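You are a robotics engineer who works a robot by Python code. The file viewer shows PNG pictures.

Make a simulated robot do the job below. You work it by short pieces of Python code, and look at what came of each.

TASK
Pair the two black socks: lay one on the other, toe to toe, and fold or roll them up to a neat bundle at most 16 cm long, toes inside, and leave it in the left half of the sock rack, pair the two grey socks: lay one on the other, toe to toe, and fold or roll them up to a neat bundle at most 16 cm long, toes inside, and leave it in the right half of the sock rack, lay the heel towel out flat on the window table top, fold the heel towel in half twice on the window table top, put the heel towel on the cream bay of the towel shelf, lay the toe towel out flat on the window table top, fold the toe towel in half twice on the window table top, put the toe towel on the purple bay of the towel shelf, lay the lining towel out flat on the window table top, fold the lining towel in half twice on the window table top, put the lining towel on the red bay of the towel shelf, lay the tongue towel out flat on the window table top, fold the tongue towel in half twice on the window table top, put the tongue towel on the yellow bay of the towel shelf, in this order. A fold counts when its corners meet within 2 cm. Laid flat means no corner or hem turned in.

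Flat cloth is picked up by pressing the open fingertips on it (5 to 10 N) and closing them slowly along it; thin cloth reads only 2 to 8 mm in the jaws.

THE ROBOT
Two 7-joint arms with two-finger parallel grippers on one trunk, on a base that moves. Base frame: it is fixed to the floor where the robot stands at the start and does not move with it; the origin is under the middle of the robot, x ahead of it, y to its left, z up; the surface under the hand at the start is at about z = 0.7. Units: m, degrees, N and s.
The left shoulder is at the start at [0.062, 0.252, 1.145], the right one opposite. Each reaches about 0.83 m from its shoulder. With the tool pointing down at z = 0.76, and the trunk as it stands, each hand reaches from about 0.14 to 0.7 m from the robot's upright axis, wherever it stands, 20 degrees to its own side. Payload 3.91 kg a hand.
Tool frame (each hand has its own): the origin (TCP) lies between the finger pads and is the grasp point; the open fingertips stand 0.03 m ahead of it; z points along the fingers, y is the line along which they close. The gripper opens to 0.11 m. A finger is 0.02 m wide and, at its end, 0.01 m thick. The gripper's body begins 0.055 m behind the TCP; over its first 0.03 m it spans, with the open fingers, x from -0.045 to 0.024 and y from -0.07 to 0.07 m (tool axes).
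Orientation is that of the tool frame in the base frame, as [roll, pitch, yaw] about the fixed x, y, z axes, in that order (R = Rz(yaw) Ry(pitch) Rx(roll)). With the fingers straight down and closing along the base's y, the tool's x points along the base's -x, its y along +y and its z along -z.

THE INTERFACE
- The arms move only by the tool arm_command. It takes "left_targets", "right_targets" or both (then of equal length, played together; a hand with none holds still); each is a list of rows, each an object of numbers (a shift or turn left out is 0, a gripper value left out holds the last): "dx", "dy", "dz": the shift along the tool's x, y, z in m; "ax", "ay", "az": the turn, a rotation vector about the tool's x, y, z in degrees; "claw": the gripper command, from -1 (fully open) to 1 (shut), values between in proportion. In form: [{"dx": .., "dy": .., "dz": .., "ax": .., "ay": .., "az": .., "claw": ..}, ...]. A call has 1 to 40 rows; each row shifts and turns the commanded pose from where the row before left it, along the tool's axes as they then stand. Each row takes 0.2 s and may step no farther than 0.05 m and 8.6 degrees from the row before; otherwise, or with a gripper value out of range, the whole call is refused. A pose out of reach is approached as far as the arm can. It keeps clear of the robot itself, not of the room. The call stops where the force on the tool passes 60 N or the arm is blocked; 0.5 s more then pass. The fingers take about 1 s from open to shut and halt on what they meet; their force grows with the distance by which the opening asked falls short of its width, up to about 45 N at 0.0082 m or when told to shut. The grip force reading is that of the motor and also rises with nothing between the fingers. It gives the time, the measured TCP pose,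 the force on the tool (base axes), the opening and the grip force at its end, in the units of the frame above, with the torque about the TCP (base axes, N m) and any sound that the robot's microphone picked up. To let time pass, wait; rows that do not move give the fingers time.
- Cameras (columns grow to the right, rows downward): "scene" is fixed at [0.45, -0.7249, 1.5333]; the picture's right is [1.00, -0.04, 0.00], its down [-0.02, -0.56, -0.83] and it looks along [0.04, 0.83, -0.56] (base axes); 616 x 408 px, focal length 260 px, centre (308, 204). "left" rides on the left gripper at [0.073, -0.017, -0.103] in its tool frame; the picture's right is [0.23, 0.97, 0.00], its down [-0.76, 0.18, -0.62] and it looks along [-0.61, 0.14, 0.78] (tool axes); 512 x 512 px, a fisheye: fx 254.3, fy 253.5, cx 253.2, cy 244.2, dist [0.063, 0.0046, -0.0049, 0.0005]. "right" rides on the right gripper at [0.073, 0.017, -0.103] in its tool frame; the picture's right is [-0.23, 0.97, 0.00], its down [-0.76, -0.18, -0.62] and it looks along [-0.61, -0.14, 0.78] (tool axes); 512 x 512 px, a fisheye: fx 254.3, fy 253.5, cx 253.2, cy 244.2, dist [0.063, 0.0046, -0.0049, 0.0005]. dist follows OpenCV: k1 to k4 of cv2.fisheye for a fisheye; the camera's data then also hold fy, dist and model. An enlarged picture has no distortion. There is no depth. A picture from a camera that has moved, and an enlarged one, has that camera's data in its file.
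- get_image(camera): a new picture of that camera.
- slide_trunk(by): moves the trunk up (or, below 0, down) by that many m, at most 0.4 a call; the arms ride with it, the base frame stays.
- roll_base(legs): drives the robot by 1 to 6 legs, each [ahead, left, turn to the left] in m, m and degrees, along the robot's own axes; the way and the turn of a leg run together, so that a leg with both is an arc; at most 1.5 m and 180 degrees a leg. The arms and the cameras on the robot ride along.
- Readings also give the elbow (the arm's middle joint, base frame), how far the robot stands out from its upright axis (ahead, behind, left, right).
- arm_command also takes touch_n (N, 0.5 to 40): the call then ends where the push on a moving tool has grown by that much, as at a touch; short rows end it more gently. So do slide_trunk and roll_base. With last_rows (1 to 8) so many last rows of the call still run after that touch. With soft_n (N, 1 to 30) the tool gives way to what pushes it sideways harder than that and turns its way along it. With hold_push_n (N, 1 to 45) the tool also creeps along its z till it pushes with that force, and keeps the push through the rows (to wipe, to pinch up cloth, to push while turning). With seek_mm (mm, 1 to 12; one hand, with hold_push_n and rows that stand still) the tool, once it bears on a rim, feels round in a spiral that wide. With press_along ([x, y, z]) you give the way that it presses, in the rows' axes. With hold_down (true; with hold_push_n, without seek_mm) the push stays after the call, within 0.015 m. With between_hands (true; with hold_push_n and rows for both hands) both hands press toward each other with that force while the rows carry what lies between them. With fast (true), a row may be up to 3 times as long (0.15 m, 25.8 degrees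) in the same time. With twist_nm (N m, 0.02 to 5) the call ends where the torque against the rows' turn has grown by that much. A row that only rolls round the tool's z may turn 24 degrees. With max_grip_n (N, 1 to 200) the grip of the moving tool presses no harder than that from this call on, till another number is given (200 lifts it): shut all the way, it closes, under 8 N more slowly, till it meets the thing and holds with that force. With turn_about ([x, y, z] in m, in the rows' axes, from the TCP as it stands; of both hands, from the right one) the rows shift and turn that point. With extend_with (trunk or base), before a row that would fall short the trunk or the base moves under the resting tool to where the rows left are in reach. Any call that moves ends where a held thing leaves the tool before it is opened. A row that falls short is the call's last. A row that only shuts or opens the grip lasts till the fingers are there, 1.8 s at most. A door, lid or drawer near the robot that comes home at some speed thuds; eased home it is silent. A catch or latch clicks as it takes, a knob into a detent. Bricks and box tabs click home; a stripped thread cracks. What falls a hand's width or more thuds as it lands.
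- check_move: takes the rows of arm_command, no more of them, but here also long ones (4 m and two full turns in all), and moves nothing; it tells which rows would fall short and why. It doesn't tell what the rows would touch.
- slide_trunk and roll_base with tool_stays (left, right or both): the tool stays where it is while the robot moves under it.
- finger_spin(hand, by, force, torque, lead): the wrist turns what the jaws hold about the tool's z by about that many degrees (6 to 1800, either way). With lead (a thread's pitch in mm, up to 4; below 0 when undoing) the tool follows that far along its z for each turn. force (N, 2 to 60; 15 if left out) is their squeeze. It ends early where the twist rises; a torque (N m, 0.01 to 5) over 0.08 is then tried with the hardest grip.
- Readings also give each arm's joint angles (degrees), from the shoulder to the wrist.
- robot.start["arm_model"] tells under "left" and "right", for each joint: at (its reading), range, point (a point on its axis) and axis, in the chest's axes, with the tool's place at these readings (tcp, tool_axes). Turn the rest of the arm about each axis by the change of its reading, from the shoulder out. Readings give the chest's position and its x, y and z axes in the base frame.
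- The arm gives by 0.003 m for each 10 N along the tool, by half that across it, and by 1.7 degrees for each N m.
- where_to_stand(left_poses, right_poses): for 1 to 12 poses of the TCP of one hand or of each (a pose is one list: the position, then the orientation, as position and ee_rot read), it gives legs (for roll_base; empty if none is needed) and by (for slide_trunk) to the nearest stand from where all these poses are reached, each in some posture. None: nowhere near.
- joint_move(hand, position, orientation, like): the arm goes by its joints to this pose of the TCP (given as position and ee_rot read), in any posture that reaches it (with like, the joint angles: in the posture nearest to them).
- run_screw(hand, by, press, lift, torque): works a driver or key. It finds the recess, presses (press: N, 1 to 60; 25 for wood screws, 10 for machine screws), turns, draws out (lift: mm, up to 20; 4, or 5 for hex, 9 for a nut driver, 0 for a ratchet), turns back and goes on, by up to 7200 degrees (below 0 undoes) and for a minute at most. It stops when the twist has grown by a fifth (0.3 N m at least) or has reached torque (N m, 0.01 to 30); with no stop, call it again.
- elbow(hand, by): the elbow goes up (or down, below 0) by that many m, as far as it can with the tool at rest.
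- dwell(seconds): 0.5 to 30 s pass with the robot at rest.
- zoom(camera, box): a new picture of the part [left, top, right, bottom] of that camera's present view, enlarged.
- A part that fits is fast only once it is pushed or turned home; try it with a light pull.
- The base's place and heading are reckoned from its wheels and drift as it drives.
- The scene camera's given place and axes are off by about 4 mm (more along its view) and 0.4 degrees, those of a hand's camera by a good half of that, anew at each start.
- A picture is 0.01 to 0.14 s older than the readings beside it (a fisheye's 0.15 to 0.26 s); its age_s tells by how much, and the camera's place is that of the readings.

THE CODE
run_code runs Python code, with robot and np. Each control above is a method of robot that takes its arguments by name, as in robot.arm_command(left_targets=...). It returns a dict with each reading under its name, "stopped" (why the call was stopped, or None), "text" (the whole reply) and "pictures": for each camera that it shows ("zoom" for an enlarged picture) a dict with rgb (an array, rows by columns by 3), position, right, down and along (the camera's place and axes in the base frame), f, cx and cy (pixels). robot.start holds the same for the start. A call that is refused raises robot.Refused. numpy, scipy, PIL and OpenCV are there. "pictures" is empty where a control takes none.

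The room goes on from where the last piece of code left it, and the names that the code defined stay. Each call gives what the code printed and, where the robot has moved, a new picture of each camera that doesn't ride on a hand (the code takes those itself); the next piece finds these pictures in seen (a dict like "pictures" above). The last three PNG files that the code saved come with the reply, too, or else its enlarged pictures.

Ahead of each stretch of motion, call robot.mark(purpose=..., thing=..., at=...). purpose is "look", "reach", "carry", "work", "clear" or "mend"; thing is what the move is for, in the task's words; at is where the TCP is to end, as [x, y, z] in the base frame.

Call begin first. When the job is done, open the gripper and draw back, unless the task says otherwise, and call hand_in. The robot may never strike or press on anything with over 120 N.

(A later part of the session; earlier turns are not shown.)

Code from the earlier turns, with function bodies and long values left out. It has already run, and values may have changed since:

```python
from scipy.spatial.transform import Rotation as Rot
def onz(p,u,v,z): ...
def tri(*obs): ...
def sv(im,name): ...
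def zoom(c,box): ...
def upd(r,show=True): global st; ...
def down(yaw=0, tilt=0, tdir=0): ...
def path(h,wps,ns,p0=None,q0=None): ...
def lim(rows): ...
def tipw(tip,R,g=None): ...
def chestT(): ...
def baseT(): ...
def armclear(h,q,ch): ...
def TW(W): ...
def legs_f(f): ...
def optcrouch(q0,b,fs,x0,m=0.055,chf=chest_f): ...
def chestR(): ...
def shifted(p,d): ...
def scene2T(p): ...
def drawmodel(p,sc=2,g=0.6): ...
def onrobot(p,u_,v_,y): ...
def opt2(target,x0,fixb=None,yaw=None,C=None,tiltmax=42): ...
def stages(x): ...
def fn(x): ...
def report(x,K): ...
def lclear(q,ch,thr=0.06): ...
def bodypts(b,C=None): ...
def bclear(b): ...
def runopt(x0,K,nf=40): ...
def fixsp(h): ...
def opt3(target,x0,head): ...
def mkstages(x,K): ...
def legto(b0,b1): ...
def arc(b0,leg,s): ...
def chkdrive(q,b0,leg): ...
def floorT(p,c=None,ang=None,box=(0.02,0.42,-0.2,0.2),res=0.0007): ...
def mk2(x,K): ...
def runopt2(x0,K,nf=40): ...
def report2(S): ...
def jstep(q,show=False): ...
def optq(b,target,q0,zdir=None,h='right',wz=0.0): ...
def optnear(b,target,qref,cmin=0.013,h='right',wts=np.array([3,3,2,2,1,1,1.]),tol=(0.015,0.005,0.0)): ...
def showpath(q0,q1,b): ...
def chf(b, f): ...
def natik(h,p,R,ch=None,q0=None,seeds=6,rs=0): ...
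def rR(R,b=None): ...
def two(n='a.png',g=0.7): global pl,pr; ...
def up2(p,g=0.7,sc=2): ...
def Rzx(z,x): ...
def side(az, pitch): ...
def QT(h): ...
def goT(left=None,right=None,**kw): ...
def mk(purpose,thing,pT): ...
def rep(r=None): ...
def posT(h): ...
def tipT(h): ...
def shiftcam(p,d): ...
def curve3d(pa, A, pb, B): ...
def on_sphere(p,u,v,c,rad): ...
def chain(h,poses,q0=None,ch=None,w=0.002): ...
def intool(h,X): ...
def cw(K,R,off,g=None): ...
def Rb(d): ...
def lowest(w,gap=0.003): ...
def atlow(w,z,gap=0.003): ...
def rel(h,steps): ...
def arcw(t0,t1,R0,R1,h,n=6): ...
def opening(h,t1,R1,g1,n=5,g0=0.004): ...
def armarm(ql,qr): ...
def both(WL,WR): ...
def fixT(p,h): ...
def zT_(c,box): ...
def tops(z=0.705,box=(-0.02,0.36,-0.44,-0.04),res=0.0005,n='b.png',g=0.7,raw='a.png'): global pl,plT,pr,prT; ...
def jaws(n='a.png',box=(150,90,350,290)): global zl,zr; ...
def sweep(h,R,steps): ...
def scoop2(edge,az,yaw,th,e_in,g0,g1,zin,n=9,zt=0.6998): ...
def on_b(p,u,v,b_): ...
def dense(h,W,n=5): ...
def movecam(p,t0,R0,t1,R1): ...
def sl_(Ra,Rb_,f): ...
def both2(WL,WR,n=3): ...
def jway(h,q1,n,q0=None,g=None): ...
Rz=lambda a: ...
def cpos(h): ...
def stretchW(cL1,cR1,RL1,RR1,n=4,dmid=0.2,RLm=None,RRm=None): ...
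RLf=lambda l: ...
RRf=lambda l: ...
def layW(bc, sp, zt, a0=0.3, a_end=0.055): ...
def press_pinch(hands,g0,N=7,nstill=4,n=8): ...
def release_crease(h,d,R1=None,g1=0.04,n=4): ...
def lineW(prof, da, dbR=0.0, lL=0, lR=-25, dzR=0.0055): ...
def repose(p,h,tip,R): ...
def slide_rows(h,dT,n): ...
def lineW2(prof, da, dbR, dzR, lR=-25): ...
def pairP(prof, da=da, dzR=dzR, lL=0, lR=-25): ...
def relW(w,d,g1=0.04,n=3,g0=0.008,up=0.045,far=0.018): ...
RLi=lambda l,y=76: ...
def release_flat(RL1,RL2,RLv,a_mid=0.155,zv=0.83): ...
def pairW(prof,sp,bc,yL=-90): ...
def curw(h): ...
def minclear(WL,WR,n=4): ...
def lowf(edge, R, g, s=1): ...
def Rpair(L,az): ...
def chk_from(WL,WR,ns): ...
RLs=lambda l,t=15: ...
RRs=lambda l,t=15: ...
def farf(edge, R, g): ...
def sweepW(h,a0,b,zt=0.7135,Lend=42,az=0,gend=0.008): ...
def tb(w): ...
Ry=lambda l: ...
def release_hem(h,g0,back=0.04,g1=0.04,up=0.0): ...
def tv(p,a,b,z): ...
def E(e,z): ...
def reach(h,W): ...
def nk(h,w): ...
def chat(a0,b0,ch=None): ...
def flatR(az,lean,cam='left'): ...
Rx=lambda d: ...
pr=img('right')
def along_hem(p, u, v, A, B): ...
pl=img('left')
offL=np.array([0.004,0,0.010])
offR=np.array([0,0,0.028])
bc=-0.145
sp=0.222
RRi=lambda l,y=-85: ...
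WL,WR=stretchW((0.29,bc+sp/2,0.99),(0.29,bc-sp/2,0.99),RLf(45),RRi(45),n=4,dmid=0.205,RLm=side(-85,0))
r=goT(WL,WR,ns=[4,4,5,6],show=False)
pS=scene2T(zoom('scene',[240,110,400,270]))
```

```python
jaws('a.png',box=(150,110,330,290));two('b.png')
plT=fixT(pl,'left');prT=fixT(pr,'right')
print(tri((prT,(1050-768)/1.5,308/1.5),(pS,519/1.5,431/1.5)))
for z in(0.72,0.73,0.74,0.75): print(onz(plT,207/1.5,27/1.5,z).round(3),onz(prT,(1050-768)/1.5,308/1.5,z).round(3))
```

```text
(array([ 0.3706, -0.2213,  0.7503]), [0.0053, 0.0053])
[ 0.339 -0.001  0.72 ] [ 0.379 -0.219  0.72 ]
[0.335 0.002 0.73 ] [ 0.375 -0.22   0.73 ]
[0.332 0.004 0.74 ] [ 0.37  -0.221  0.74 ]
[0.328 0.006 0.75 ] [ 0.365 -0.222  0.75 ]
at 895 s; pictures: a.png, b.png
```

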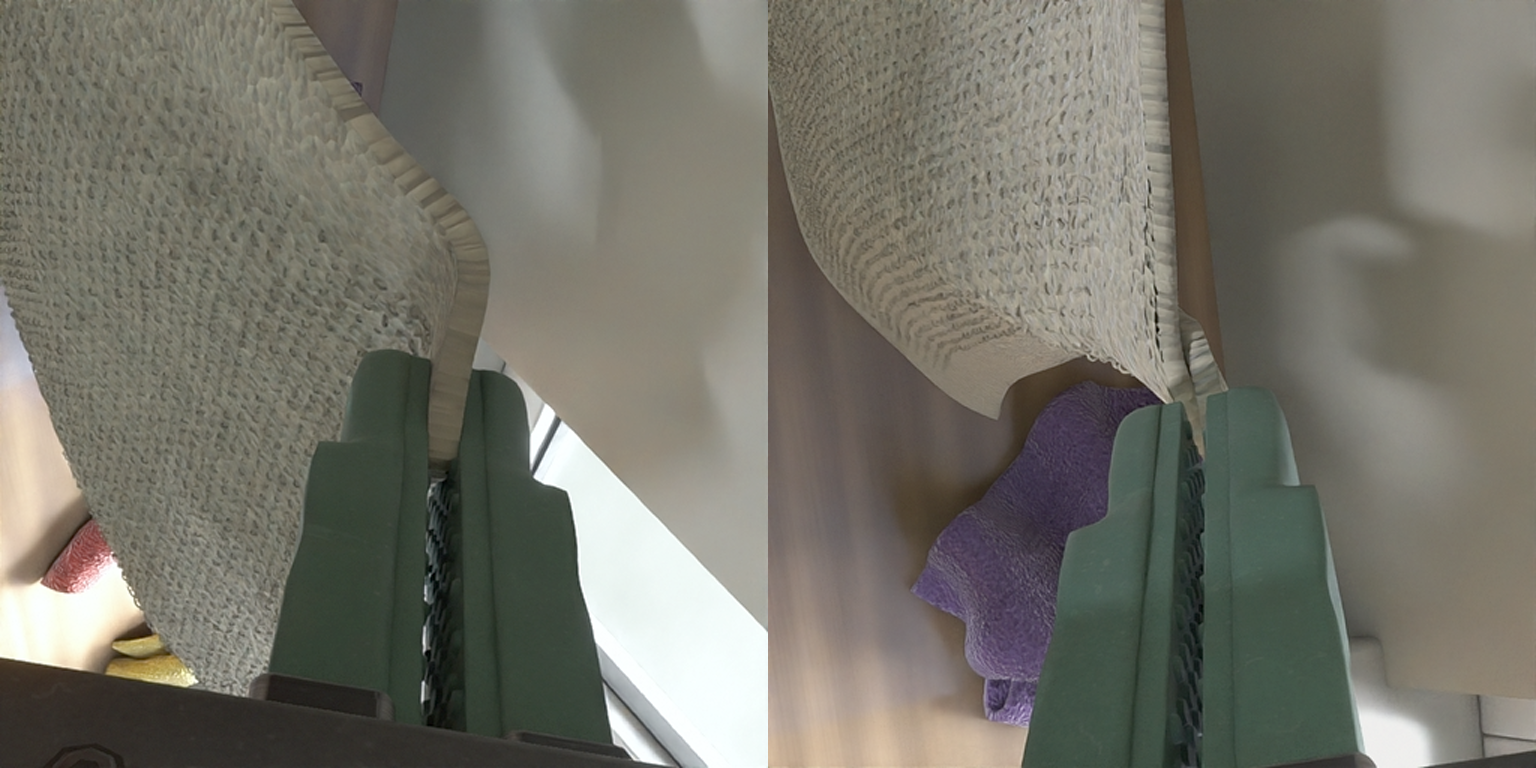

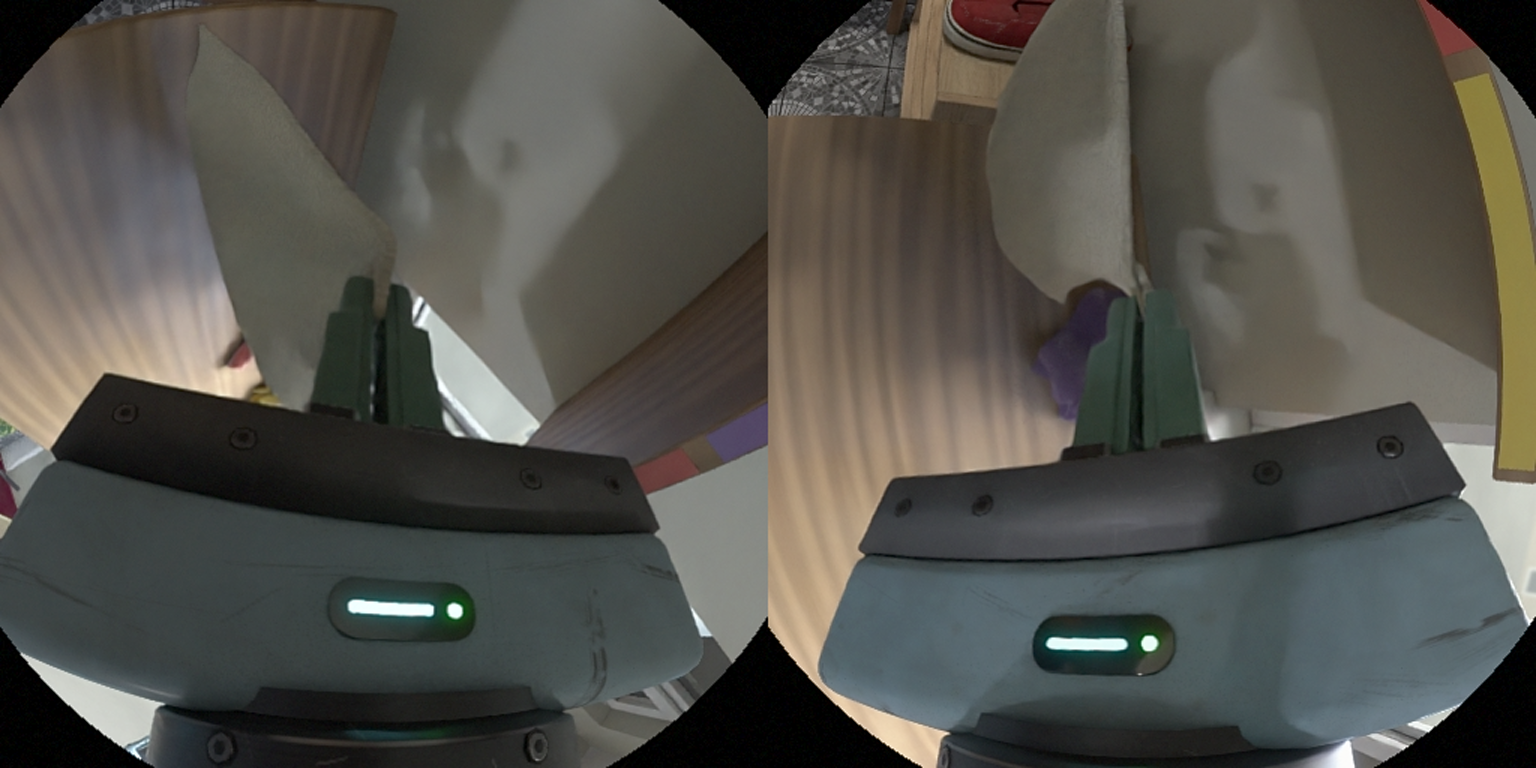

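```python
bc=-0.15
WL,WR=layW(bc,0.222,0.944,a0=0.275)
WR=[cw(w[0]+w[1].apply(offR),RRi(l,y),offR) for w,l,y in zip(WR,[48,46,43,37,28,22,20],[-84,-82,-80,-78,-75,-72,-70])]
WR[-1]=atlow(WR[-1],0.716)
for wl,wr in zip(WL,WR): print((wl[0]+wl[1].apply(offL)).round(3),(wr[0]+wr[1].apply(offR)).round(3))
minclear(WL,WR)
mk('work','heel towel',WL[-1][0])
r=goT(WL,WR,ns=[2,2,2,3,4,3,2],show=False);rep(r)
tops(0.704,(-0.02,0.38,-0.34,0.04),0.0005)
```

```text
[ 0.271 -0.039  0.956] [ 0.271 -0.261  0.956]
[ 0.253 -0.039  0.936] [ 0.253 -0.261  0.936]
[ 0.22  -0.039  0.92 ] [ 0.22  -0.261  0.92 ]
[ 0.165 -0.039  0.88 ] [ 0.165 -0.261  0.88 ]
[ 0.123 -0.039  0.803] [ 0.123 -0.261  0.803]
[ 0.074 -0.039  0.748] [ 0.074 -0.261  0.748]
[ 0.055 -0.039  0.729] [ 0.055 -0.261  0.727]
armarm (0.198, 'body', 'cam', 13) L (0.03, 'finger/top', 27) R (0.036, 'finger/top', 27) err 0
t 899.4 stop None
  left tip [ 0.061 -0.05   0.714] gap 0.0027 F [0.9, 0.3, 4.0] q [40.1, 40.1, -60.8, 134.2, 18.5, -76.4, -21.1] (0.03, 'finger/top')
  right tip [ 0.059 -0.258  0.724] gap 0.0019 F [0.8, -1.4, 0.2] q [74.5, 60.6, -97.8, 134.1, 24.0, -39.9, 155.0] (0.035, 'finger/top')
at 899 s; pictures: scene, b.png, a.png
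```

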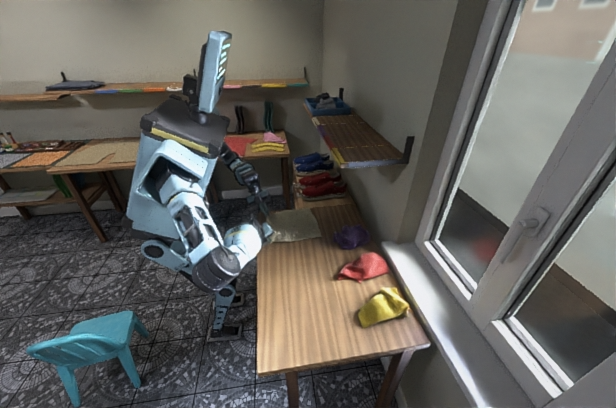

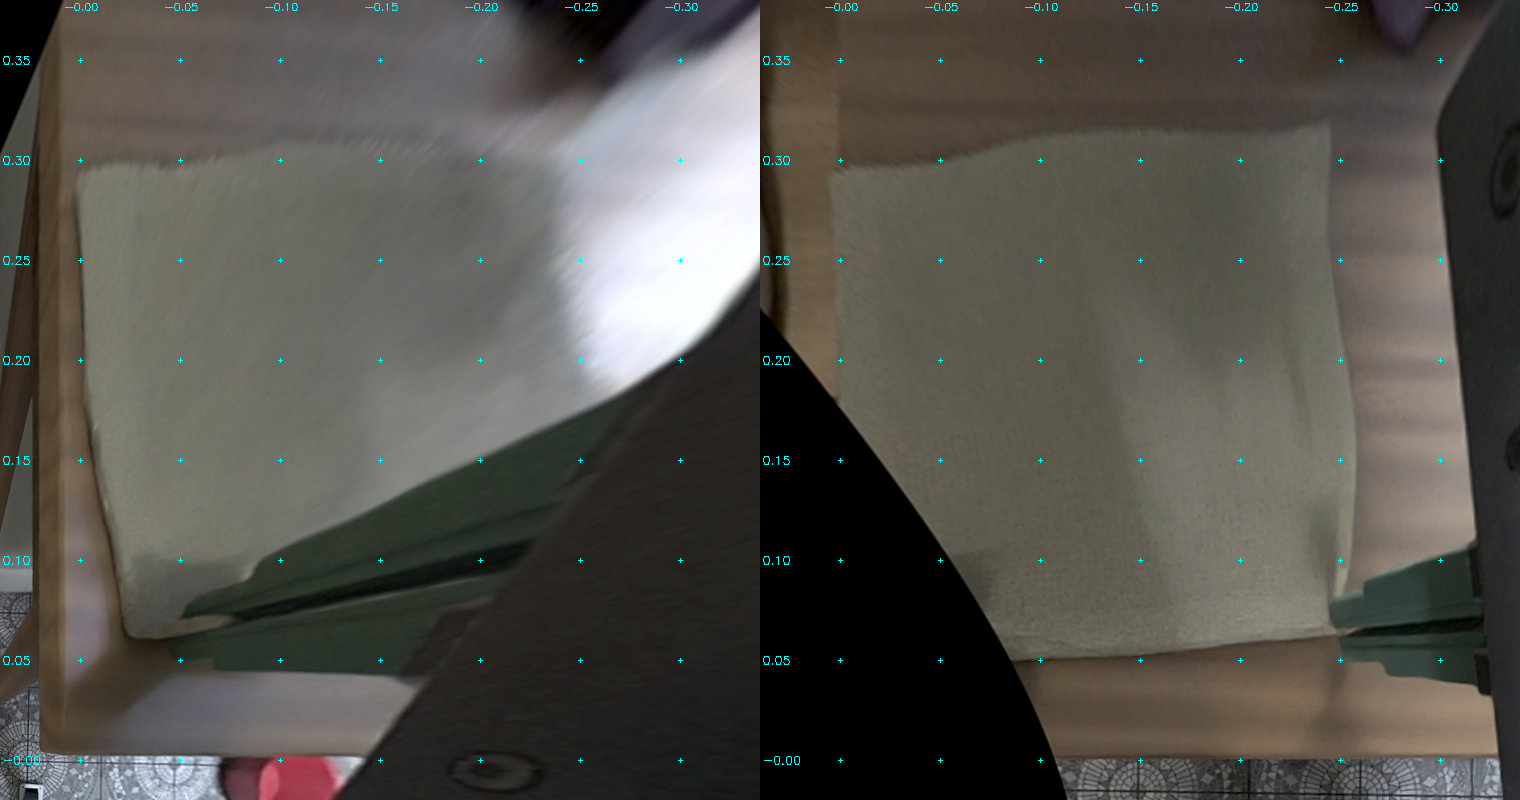

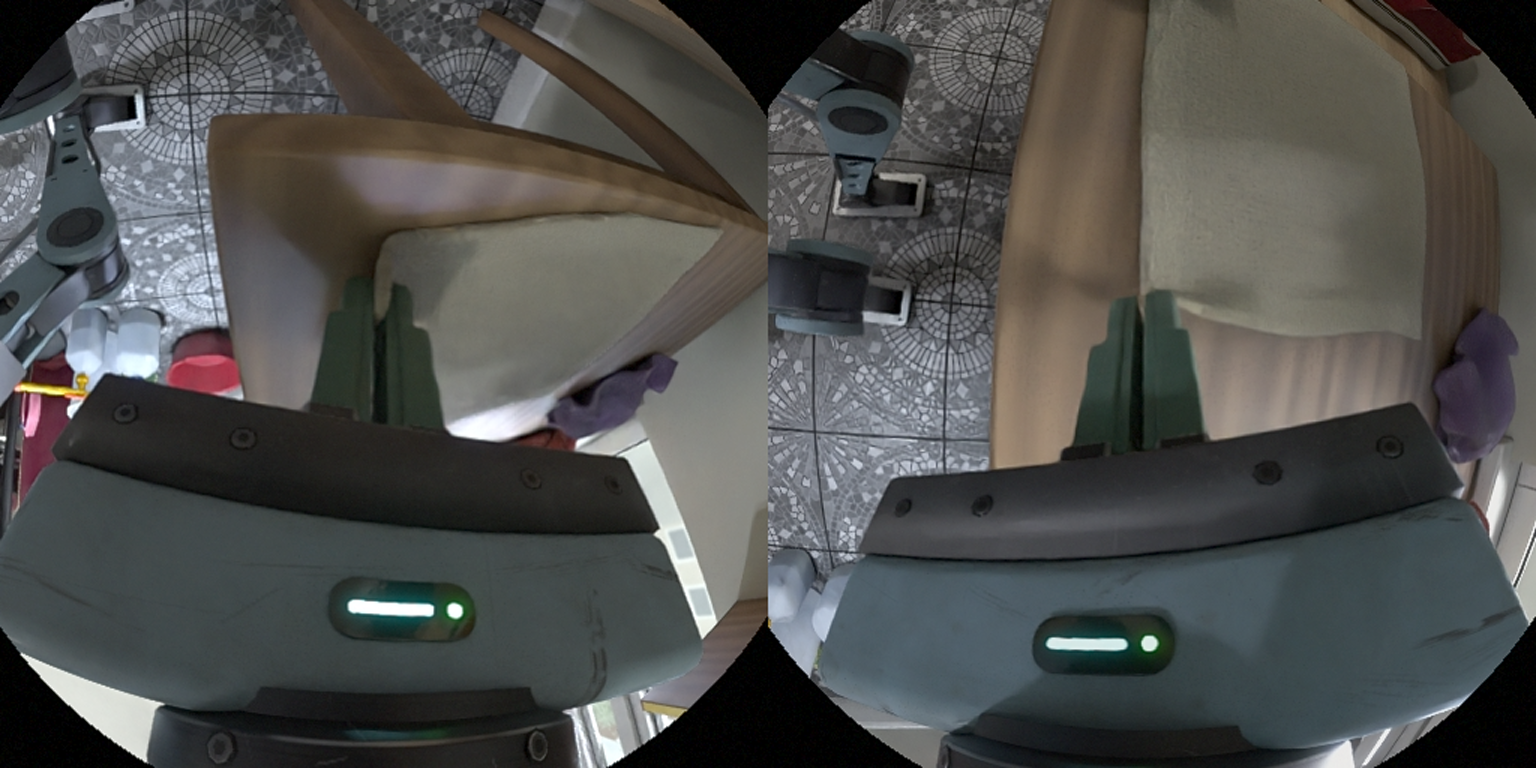

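```python
def go(left=None,right=None,ns=None,check=False,show=True,vmax=0.048,amax=8.3,force=False,**kw):
    ns=list(ns)
    for it in range(80):
        a={}
        if left: a['left_targets']=path('left',left,ns)
        if right: a['right_targets']=path('right',right,ns)
        bad=None
        for rows in a.values():
            for i,r_ in enumerate(rows):
                d,an=lim([r_])
                if d>vmax or an>amax: bad=int(np.searchsorted(np.cumsum(ns),i+1))
        if bad is None: break
        ns[bad]+=1
    t=robot.check_move(**a)['text']
    if check: print(ns,t); return
    if 'every row is in reach' not in t and not force: raise RuntimeError(t)
    return upd(robot.arm_command(**a,**kw),show)
tl,tr_=tipT('left'),tipT('right');RL0,RR0=QT('left'),QT('right')
WL1=[tipw(tl+[-0.001,-0.002,0],RL0),tipw(tl+[-0.002,-0.004,0],RL0)]
WR1=[tipw(tr_+[-0.011,-0.003,-0.001],RR0),tipw(tr_+[-0.021,-0.006,-0.003],RR0)]
tl2=tl+[-0.002,-0.004,0];tr2=tr_+[-0.021,-0.006,-0.003]
WL1+=[tipw(tl2+np.array([-0.03,0.004,0.014])*(i+1)/4,sl_(RL0,RLf(16),(i+1)/4),0.004+0.041*(i+1)/4) for i in range(4)]+[tipw(tl2+[-0.028,0.004,0.04],RLf(11))]
WR1+=[tipw(tr2+np.array([-0.012,-0.012,0.012])*(i+1)/4,RR0,0.004+0.041*(i+1)/4) for i in range(4)]+[tipw(tr2+[-0.008,-0.016,0.04],RRi(17,-65))]
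bm=-0.145
WL2=[tipw((0.035,-0.07,0.785),Rb(8)*down(-68,14,-90)),tipw((0.045,-0.095,0.805),Rb(5)*down(-45,8,-90)),tipw((0.052,-0.12,0.815),Rb(2)*down(-22,3,-90)),tipw((0.056,bm,0.82),down(0),0.046)]
WR2=[tipw((0.08,-0.28,0.80),Rb(12)*down(-10,22,90)),tipw((0.16,-0.27,0.82),Rb(8)*down(55,12,90)),tipw((0.24,-0.22,0.825),Rb(4)*down(120,5,90)),tipw((0.276,bm,0.82),down(180),0.046)]
both2(WL1[-1:]+WL2,WR1[-1:]+WR2,n=2)
```

```text
0.0 0.0 (0.207, 'body', 'cam') [ 42  40 -59 138  25 -83 -20] (0.054, 'finger/top') [ 77  64 -99 138  27 -40 152] (0.054, 'finger/top')
0.0 0.0 (0.218, 'body', 'cam') [ 44  39 -58 141  32 -88 -17] (0.076, 'finger/top') [  79   68 -100  142   31  -41  148] (0.072, 'finger/top')
0.0 0.0 (0.191, 'body', 'cam') [ 45  32 -56 141  32 -99  -6] (0.094, 'finger/top') [  93   64 -104  142   45  -48  120] (0.094, 'finger/top')
0.0 0.0 (0.16, 'body', 'body') [  46   25  -54  140   33 -109    5] (0.112, 'finger/top') [ 103   59 -106  140   52  -56   96] (0.117, 'finger/top')
0.0 0.0 (0.131, 'body', 'body') [  50   20  -56  137   34 -115   20] (0.123, 'finger/top') [ 112   51 -108  132   66  -58   61] (0.132, 'finger/top')
0.0 0.0 (0.105, 'body', 'body') [  61   20  -62  134   43 -115   41] (0.133, 'finger/top') [ 118   44 -110  124   73  -61   27] (0.147, 'finger/top')
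0.0 0.0 (0.089, 'body', 'body') [  68   17  -67  130   48 -115   57] (0.138, 'finger/top') [ 120   35 -109  112   82  -63  -11] (0.117, 'fore/shelf')
0.0 0.0 (0.092, 'body', 'body') [  72   15  -70  126   53 -115   72] (0.143, 'finger/top') [ 120   26 -108   99   87  -67  -47] (0.076, 'fore/shelf')
0.0 0.0 (0.099, 'body', 'body') [  75   12  -71  123   55 -115   85] (0.146, 'finger/top') [ 118   17 -107   88   91  -70  -80] (0.052, 'fore/shelf')
0.0 0.0 (0.092, 'fore', 'fore') [  78    9  -73  119   58 -115   97] (0.149, 'finger/top') [ 117    8 -106   75   94  -75 -114] (0.033, 'fore/shelf')
at 899 s; pictures: none, as the robot has not moved
```

```python
ch=chestT();print(ch[0],baseT())
for h,tip,R in[('left',(0.056,bm,0.705),down(0)),('left',(0.056,bm,0.80),down(0)),('left',(0.056,bm,0.80),Rb(8)*down(0)),('left',(0.004,-0.05,0.85),Rb(10)*down(0)),
               ('right',(0.276,bm,0.705),down(180)),('right',(0.276,bm,0.80),down(180)),('right',(0.276,bm,0.80),Rb(8)*down(180)),('right',(0.22,-0.05,0.85),Rb(10)*down(180))]:
    w=tipw(tip,R);o=natik(h,w[0],R,ch=ch,seeds=4)[0];print(h,tip,o,armclear(h,o[2],ch)[:2])
```

```text
[-0.21745468 -0.13217574  1.1401    ] [np.float64(-0.2647845635276169), np.float64(-0.12899258879253175), np.float64(-1.0000000000000009)]
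left (0.056, -0.145, 0.705) (0.08, 0.0, array([ 73.,  13., -85., 109.,  48., -98.,  92.])) (0.031, 'finger/top')
left (0.056, -0.145, 0.8) (0.086, 0.0, array([ 92.,  13., -88., 118.,  66., -98., 104.])) (0.13, 'finger/top')
left (0.056, -0.145, 0.8) (0.088, 0.0, array([ 95.,  11., -94., 122.,  60., -98., 111.])) (0.127, 'finger/top')
left (0.004, -0.05, 0.85) (1.027, 1.003, array([ 135.,   13., -119.,  144.,   74.,  -69.,  133.])) (0.174, 'elbow/shelf')
right (0.276, -0.145, 0.705) (0.075, 0.001, array([  73.,   -2.,  -52.,   64.,   34.,  -97., -134.])) (0.029, 'finger/top')
right (0.276, -0.145, 0.8) (0.082, 0.0, array([  91.,    6.,  -70.,   74.,   60.,  -98., -120.])) (0.055, 'fore/shelf')
right (0.276, -0.145, 0.8) (0.08, 0.0, array([  87.,    8.,  -67.,   82.,   50.,  -98., -117.])) (0.074, 'fore/shelf')
right (0.22, -0.05, 0.85) (0.086, 0.0, array([  98.,   -2.,  -79.,   84.,   59.,  -98., -100.])) (0.095, 'cam/shelf')
at 899 s; pictures: none, as the robot has not moved
```

```python
WL2=[tipw((0.035,-0.07,0.775),Rb(8)*down(-68,14,-90)),tipw((0.045,-0.095,0.785),Rb(5)*down(-45,8,-90)),tipw((0.052,-0.12,0.79),Rb(2)*down(-22,3,-90)),tipw((0.056,bm,0.79),down(0),0.046)]
WR2=[tipw((0.08,-0.28,0.79),Rb(12)*down(-10,22,90)),tipw((0.155,-0.27,0.80),Rb(10)*down(55,12,90)),tipw((0.23,-0.22,0.80),Rb(8)*down(120,5,90)),tipw((0.274,bm,0.795),Rb(7)*down(180),0.046)]
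minclear(WL1+WL2,WR1+WR2)
mk('clear','heel towel',WL1[-1][0])
r=goT(WL1,WR1,ns=[2,1,1,1,1,1,2],show=False);rep(r)
mk('reach','heel towel',WL2[-1][0])
r=goT(WL2,WR2,ns=[4,4,4,4],show=False,fast=True,amax=19,vmax=0.06);rep(r)
tops(0.704,(-0.02,0.38,-0.34,0.04),0.0005)
```

```text
armarm (0.071, 'fore', 'fore', 43) L (0.031, 'finger/top', 5) R (0.032, 'finger/top', 7) err 0
t 901.8 stop None
  left tip [ 0.032 -0.049  0.751] gap 0.0449 F [0.2, -0.3, 0.3] q [43.1, 39.1, -57.4, 140.5, 31.8, -87.8, -17.9] (0.074, 'finger/top')
  right tip [ 0.029 -0.282  0.763] gap 0.0445 F [0.2, 0.0, -0.5] q [77.1, 69.3, -98.0, 142.9, 30.7, -40.4, 147.1] (0.074, 'finger/top')
t 905.5 stop None
  left tip [ 0.056 -0.145  0.789] gap 0.046 F [-0.2, 0.4, 0.8] q [76.7, 10.8, -76.8, 117.1, 54.6, -110.3, 96.1] (0.117, 'finger/top')
  right tip [ 0.275 -0.144  0.794] gap 0.0454 F [0.3, 0.6, -0.3] q [121.2, 6.0, -117.0, 81.0, 91.5, -62.6, -105.8] (0.066, 'fore/shelf')
at 905 s; pictures: scene, b.png, a.png
```

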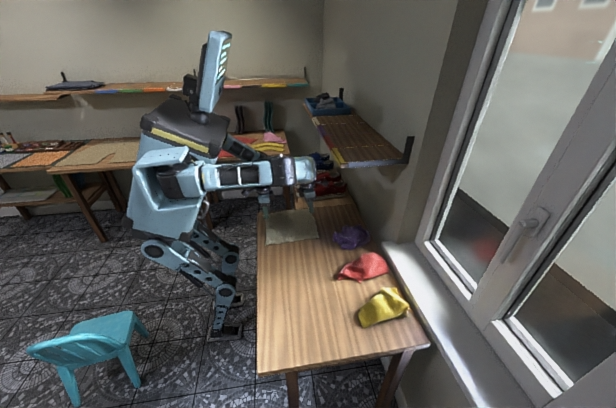

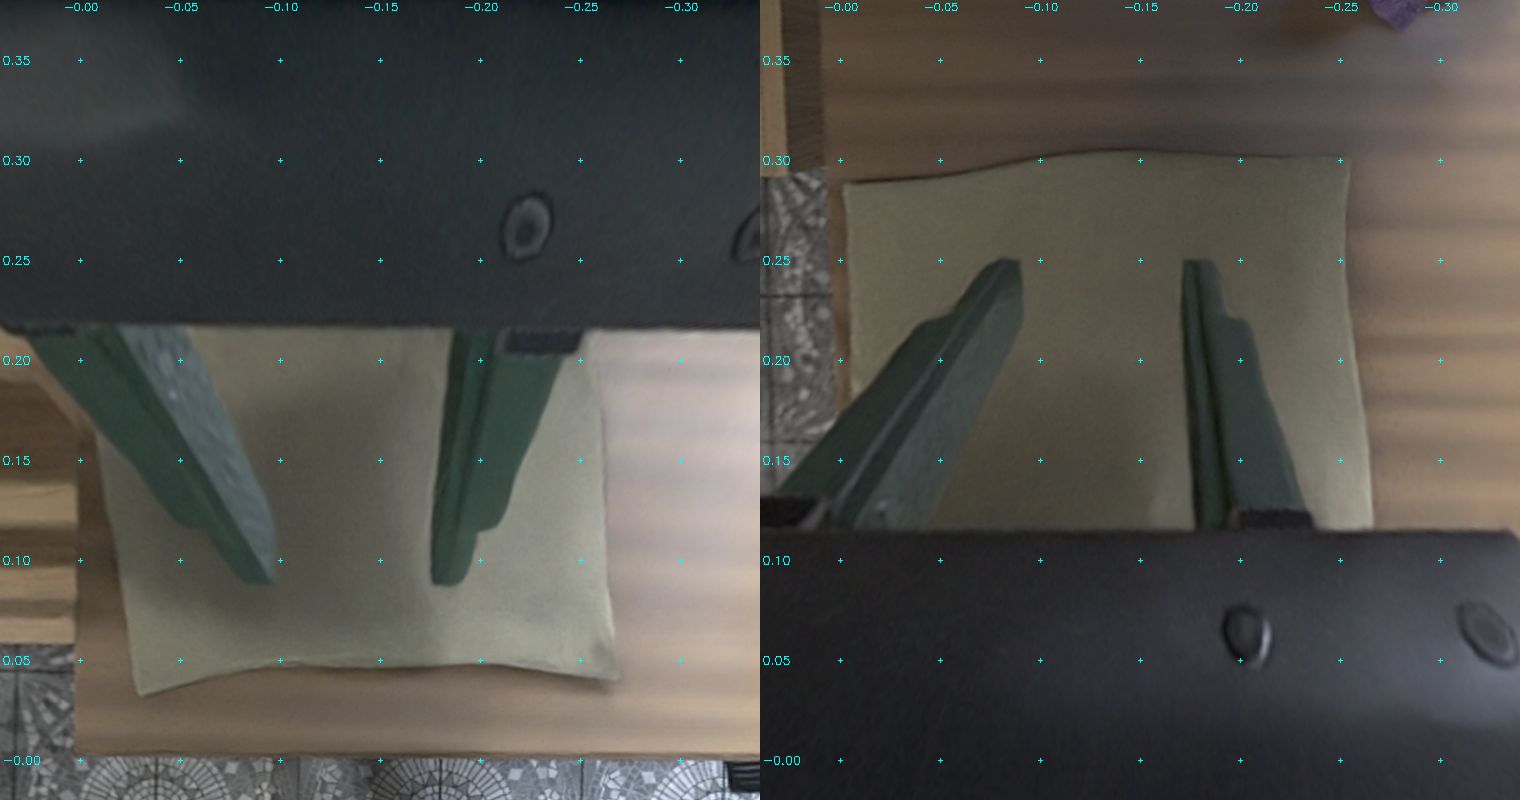

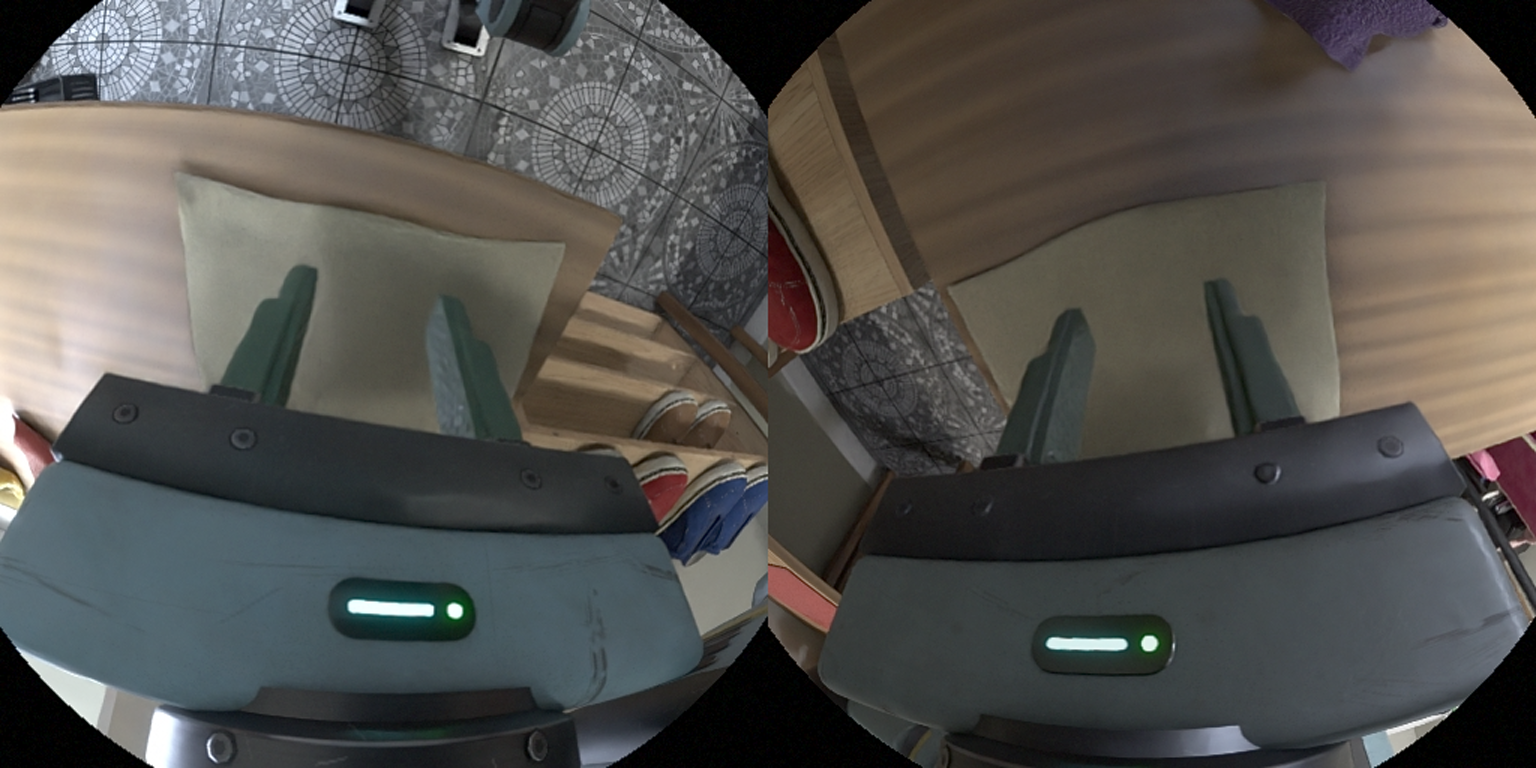

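```python
z1=zT_('left',[90,80,230,220]);z2=zT_('left',[260,90,400,230]);sv(np.hstack([up2(z1,sc=1.5),up2(z2,sc=1.5)]),'a.png')
pS=scene2T(zoom('scene',[250,195,340,255]));sv(up2(pS,sc=2),'b.png')
```

```text
at 905 s; pictures: a.png, b.png
```

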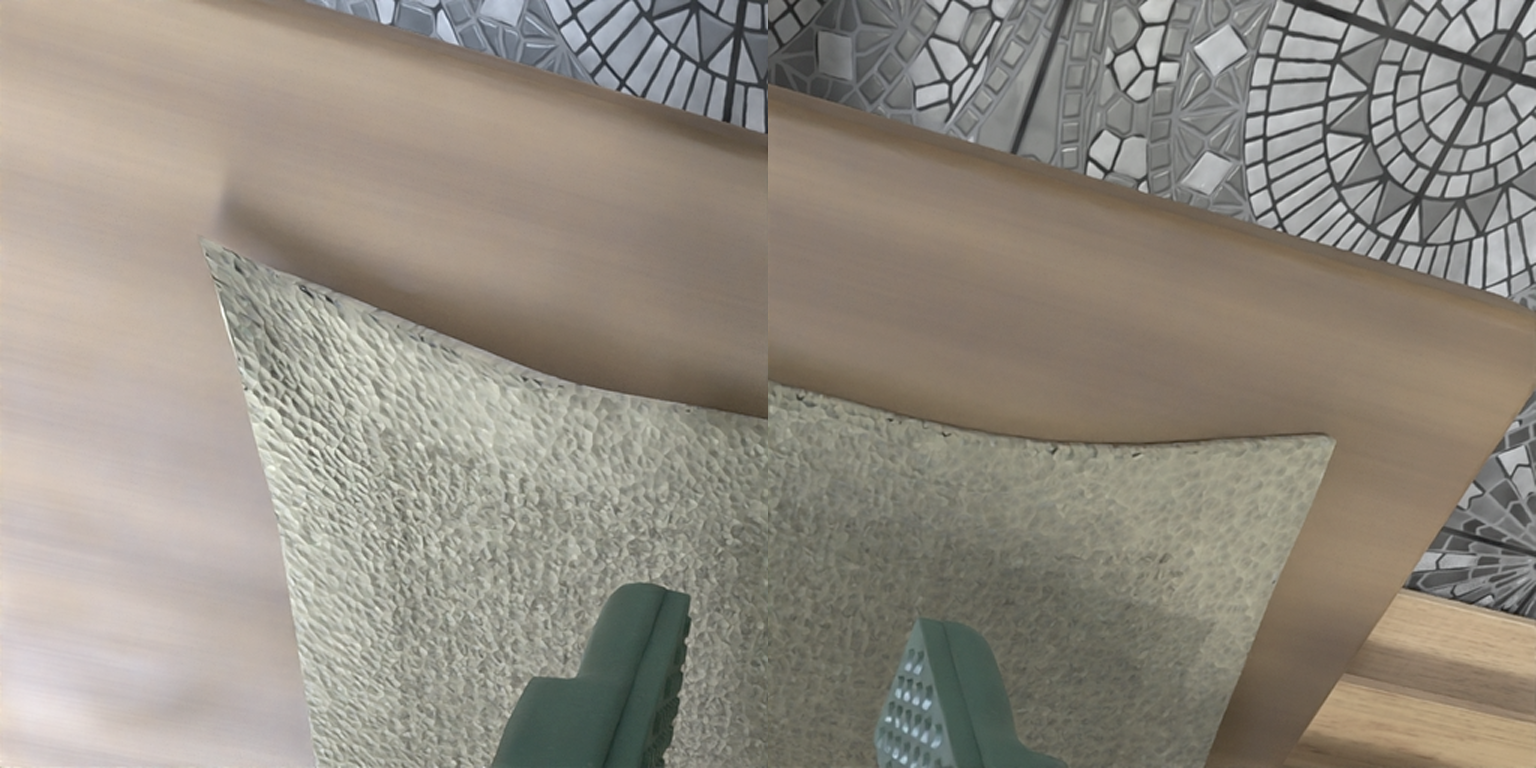

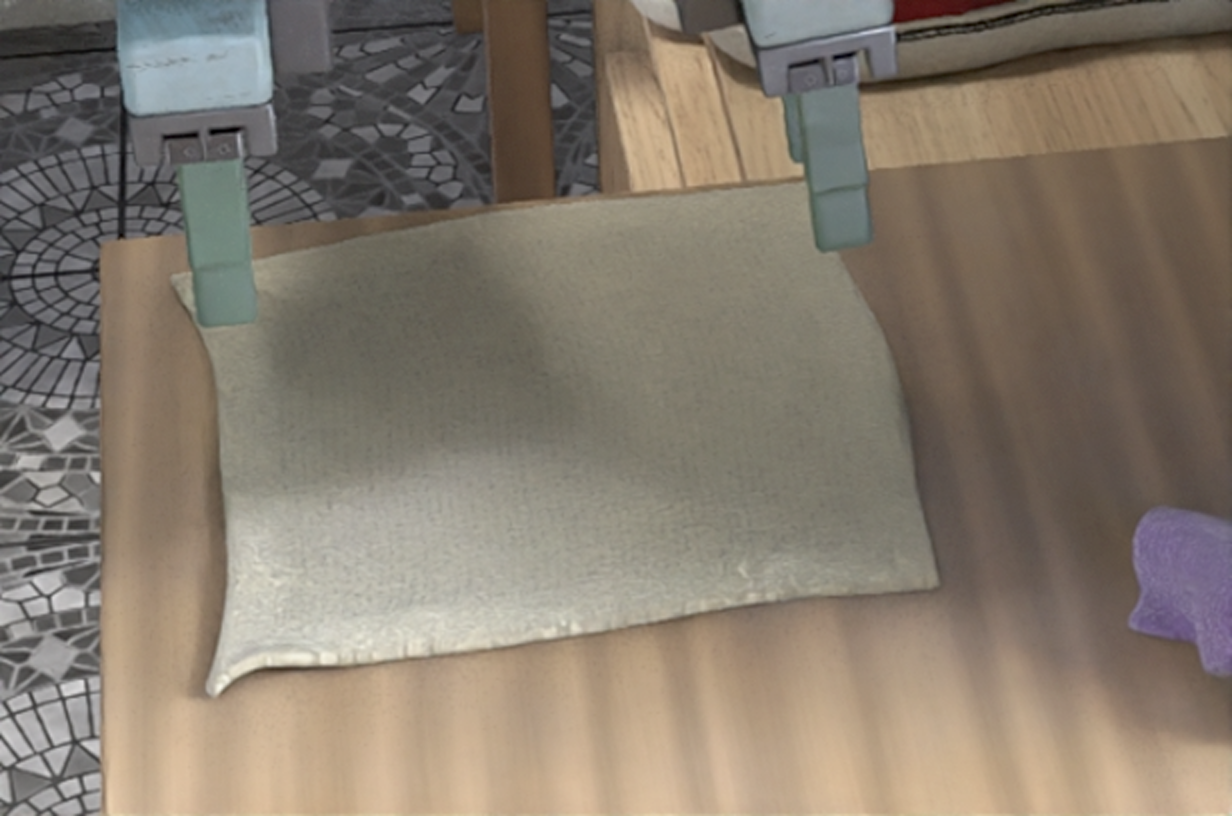

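```python
yw=4.5
pL=np.array([0.066,-0.1465,0.7065]);pR=np.array([0.285,-0.129,0.7065])
WL=[tipw(pL+[-0.002,0,0.025],down(yw),0.046),tipw(pL,down(yw))];WR=[tipw(pR+[-0.002,-0.002,0.025],Rb(2)*down(180+yw),0.046),tipw(pR,down(180+yw))]
minclear(WL,WR)
mk('reach','heel towel',WL[-1][0])
r=goT(WL,WR,ns=[3,3],show=False);rep(r)
mk('work','heel towel',WL[-1][0])
r=press_pinch(['left','right'],0.046,7);rep(r)
tops(0.704,(-0.02,0.38,-0.34,0.04),0.0005)
```

```text
armarm (0.072, 'fore', 'fore', 0) L (0.036, 'finger/top', 7) R (0.036, 'finger/top', 7) err 0
t 907.1 stop None
  left tip [ 0.065 -0.146  0.707] gap 0.046 F [-0.4, 0.5, 0.6] q [76.7, 13.4, -86.9, 108.4, 50.6, -95.1, 97.2] (0.036, 'finger/top')
  right tip [ 0.284 -0.13   0.706] gap 0.0454 F [-0.2, 0.6, 0.2] q [107.8, -1.1, -116.1, 59.5, 95.1, -62.3, -123.8] (0.034, 'finger/top')
t 915.0 stop None
  left tip [ 0.064 -0.146  0.704] gap 0.0069 F [0.3, 1.2, 7.4] q [76.4, 13.3, -87.1, 107.9, 49.9, -94.9, 97.2] (0.032, 'finger/top')
  right tip [ 0.284 -0.129  0.704] gap 0.0066 F [0.3, -1.5, 6.1] q [107.5, -1.3, -116.0, 58.9, 94.7, -62.4, -123.9] (0.033, 'finger/top')
at 915 s; pictures: scene, b.png, a.png
```

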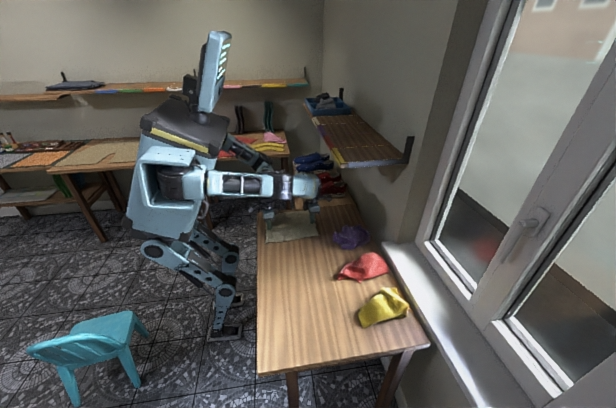

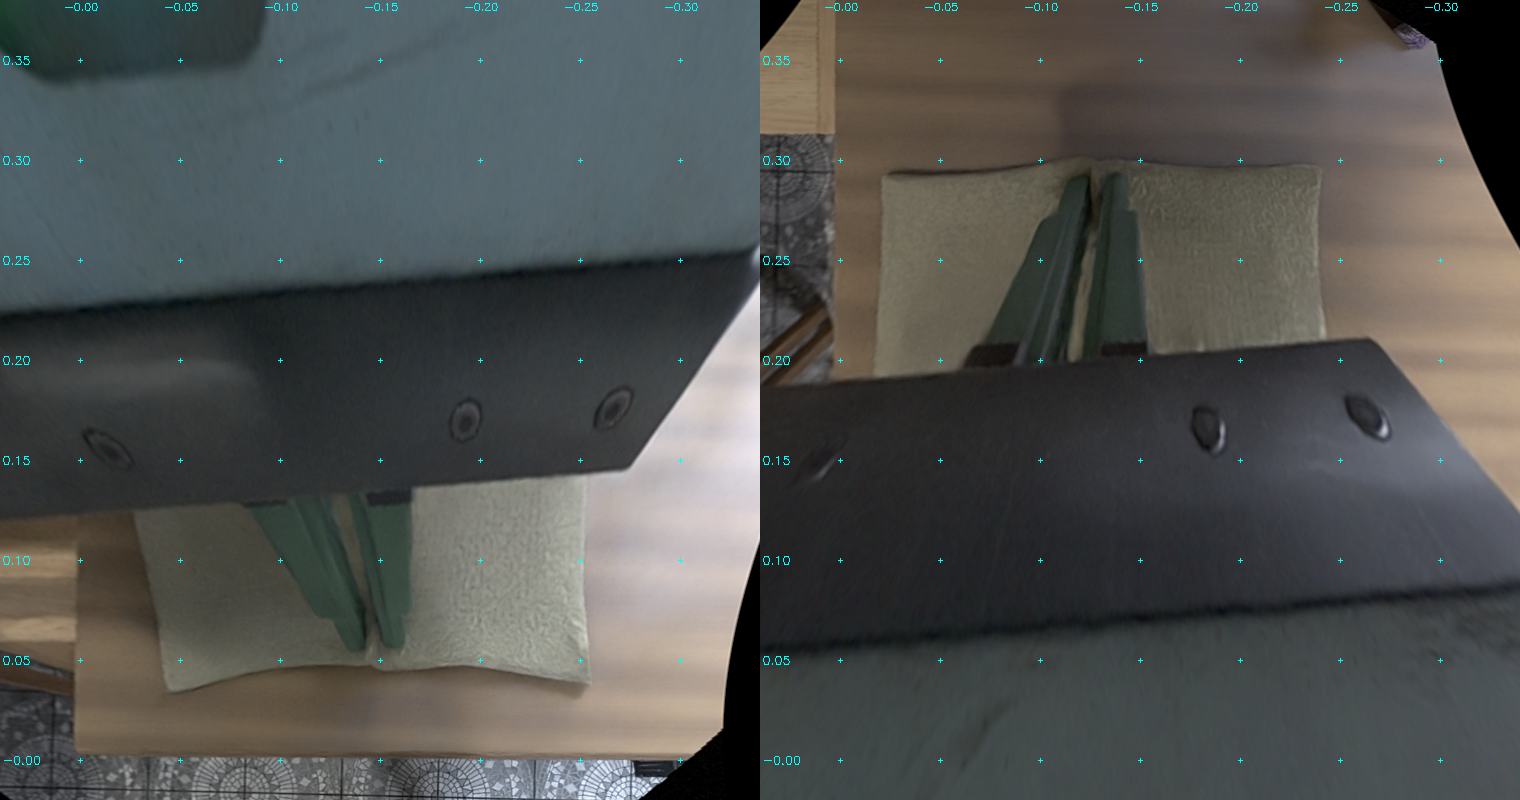

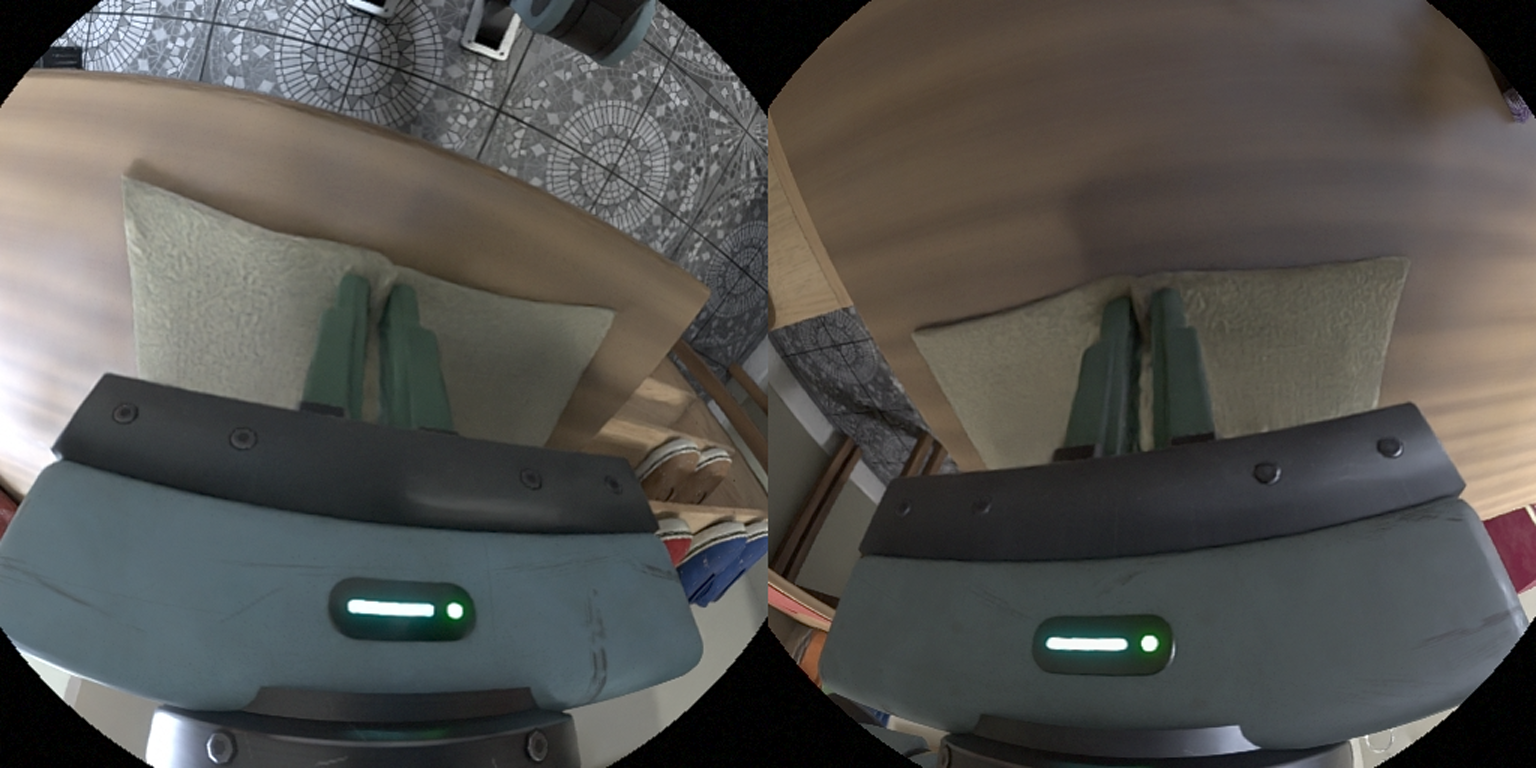

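```python
tl,tr_=tipT('left'),tipT('right');DA=np.linalg.norm((tr_-tl)[:2]);Y0=np.degrees(np.arctan2(tr_[1]-tl[1],tr_[0]-tl[0]));print(DA,Y0)
def inl(prof,DA,yl=None,yr=None):
    # rows: a,b,z of left tips, yaw of the pair, side lean
    WL=[];WR=[]
    for a,b,z,y,sl in prof:
        Rp=Rz(y)*Rot.from_euler('x',sl,degrees=True);c=np.array([a,b,z])
        WL.append(tipw(c,Rp*down(0)));WR.append(tipw(c+Rp.apply([DA,0,0]),Rp*down(180)))
    return WL,WR
prof=[(0.062,-0.143,0.745,Y0,0),(0.048,-0.125,0.80,3,6),(0.028,-0.09,0.838,1.5,15),(0.008,-0.052,0.84,0,22),(0.005,-0.058,0.822,0,25),(0.005,-0.08,0.803,0,27),(0.005,-0.122,0.768,0,28),(0.005,-0.15,0.732,0,28),(0.005,-0.158,0.716,0,28)]
WL,WR=inl(prof,DA)
both2(WL,WR,n=1);goT(WL,WR,ns=[3,3,2,2,1,1,2,2,2],check=True)
```

```text
0.22032879597051144 4.263709344830267
0.0 0.0 (0.083, 'fore', 'fore') [  79   14  -84  113   54 -100  100] (0.074, 'finger/top') [ 112    0 -114   64   96  -66 -122] (0.074, 'finger/top')
0.0 0.0 (0.086, 'fore', 'fore') [  83   11  -82  119   62 -112  105] (0.127, 'finger/top') [ 117    5 -110   74   98  -65 -117] (0.048, 'fore/shelf')
0.0 0.0 (0.082, 'fore', 'body') [  94   11  -87  123   76 -115  114] (0.16, 'finger/top') [ 119    9 -106   82  100  -60 -112] (0.05, 'fore/shelf')
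0.0 0.0 (0.069, 'fore', 'body') [  99   12  -93  128   82 -115  119] (0.158, 'finger/top') [ 117    9 -105   86   97  -54 -107] (0.07, 'fore/shelf')
0.0 0.0 (0.068, 'fore', 'body') [  98    9  -97  124   81 -115  120] (0.139, 'finger/top') [ 115   12 -106   88   95  -50 -107] (0.081, 'fore/shelf')
0.0 0.0 (0.07, 'fore', 'body') [  97    4  -99  118   80 -114  119] (0.119, 'finger/top') [ 112   16 -106   90   94  -47 -110] (0.093, 'fore/shelf')
0.0 0.0 (0.081, 'fore', 'body') [  94   -3 -103  106   76 -112  116] (0.083, 'finger/top') [ 109   22 -108   92   93  -43 -115] (0.083, 'finger/top')
0.0 0.0 (0.084, 'fore', 'fore') [  91   -8 -106   97   73 -109  112] (0.047, 'finger/top') [ 105   25 -109   90   93  -41 -120] (0.047, 'finger/top')
0.0 0.0 (0.085, 'fore', 'fore') [  90  -10 -107   93   72 -107  111] (0.031, 'finger/top') [ 104   25 -110   89   93  -40 -122] (0.031, 'finger/top')
[3, 3, 2, 2, 1, 1, 2, 2, 2] every row is in reach
at 915 s; pictures: scene
```

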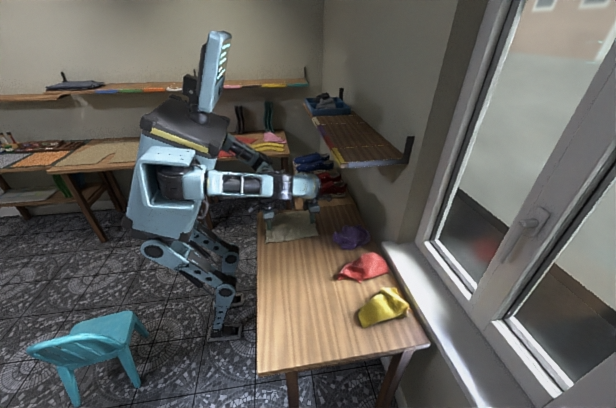

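```python
mk('work','heel towel',WL[3][0])
r=goT(WL[:4],WR[:4],ns=[3,3,2,3],show=False);rep(r)
two('a.png');pS=scene2T(zoom('scene',[240,175,340,255]));sv(up2(pS,sc=2),'b.png')
```

```text
t 917.7 stop None
  left tip [ 0.01  -0.052  0.837] gap 0.0042 F [0.1, -0.3, 0.1] q [111.8, 9.9, -103.4, 127.4, 87.9, -101.1, 120.3] (0.148, 'elbow/shelf')
  right tip [ 0.228 -0.053  0.837] gap 0.0041 F [-0.5, 0.1, -0.3] q [117.3, 9.5, -105.3, 86.9, 97.3, -53.5, -106.9] (0.071, 'fore/shelf')
at 919 s; pictures: scene, a.png, b.png
```

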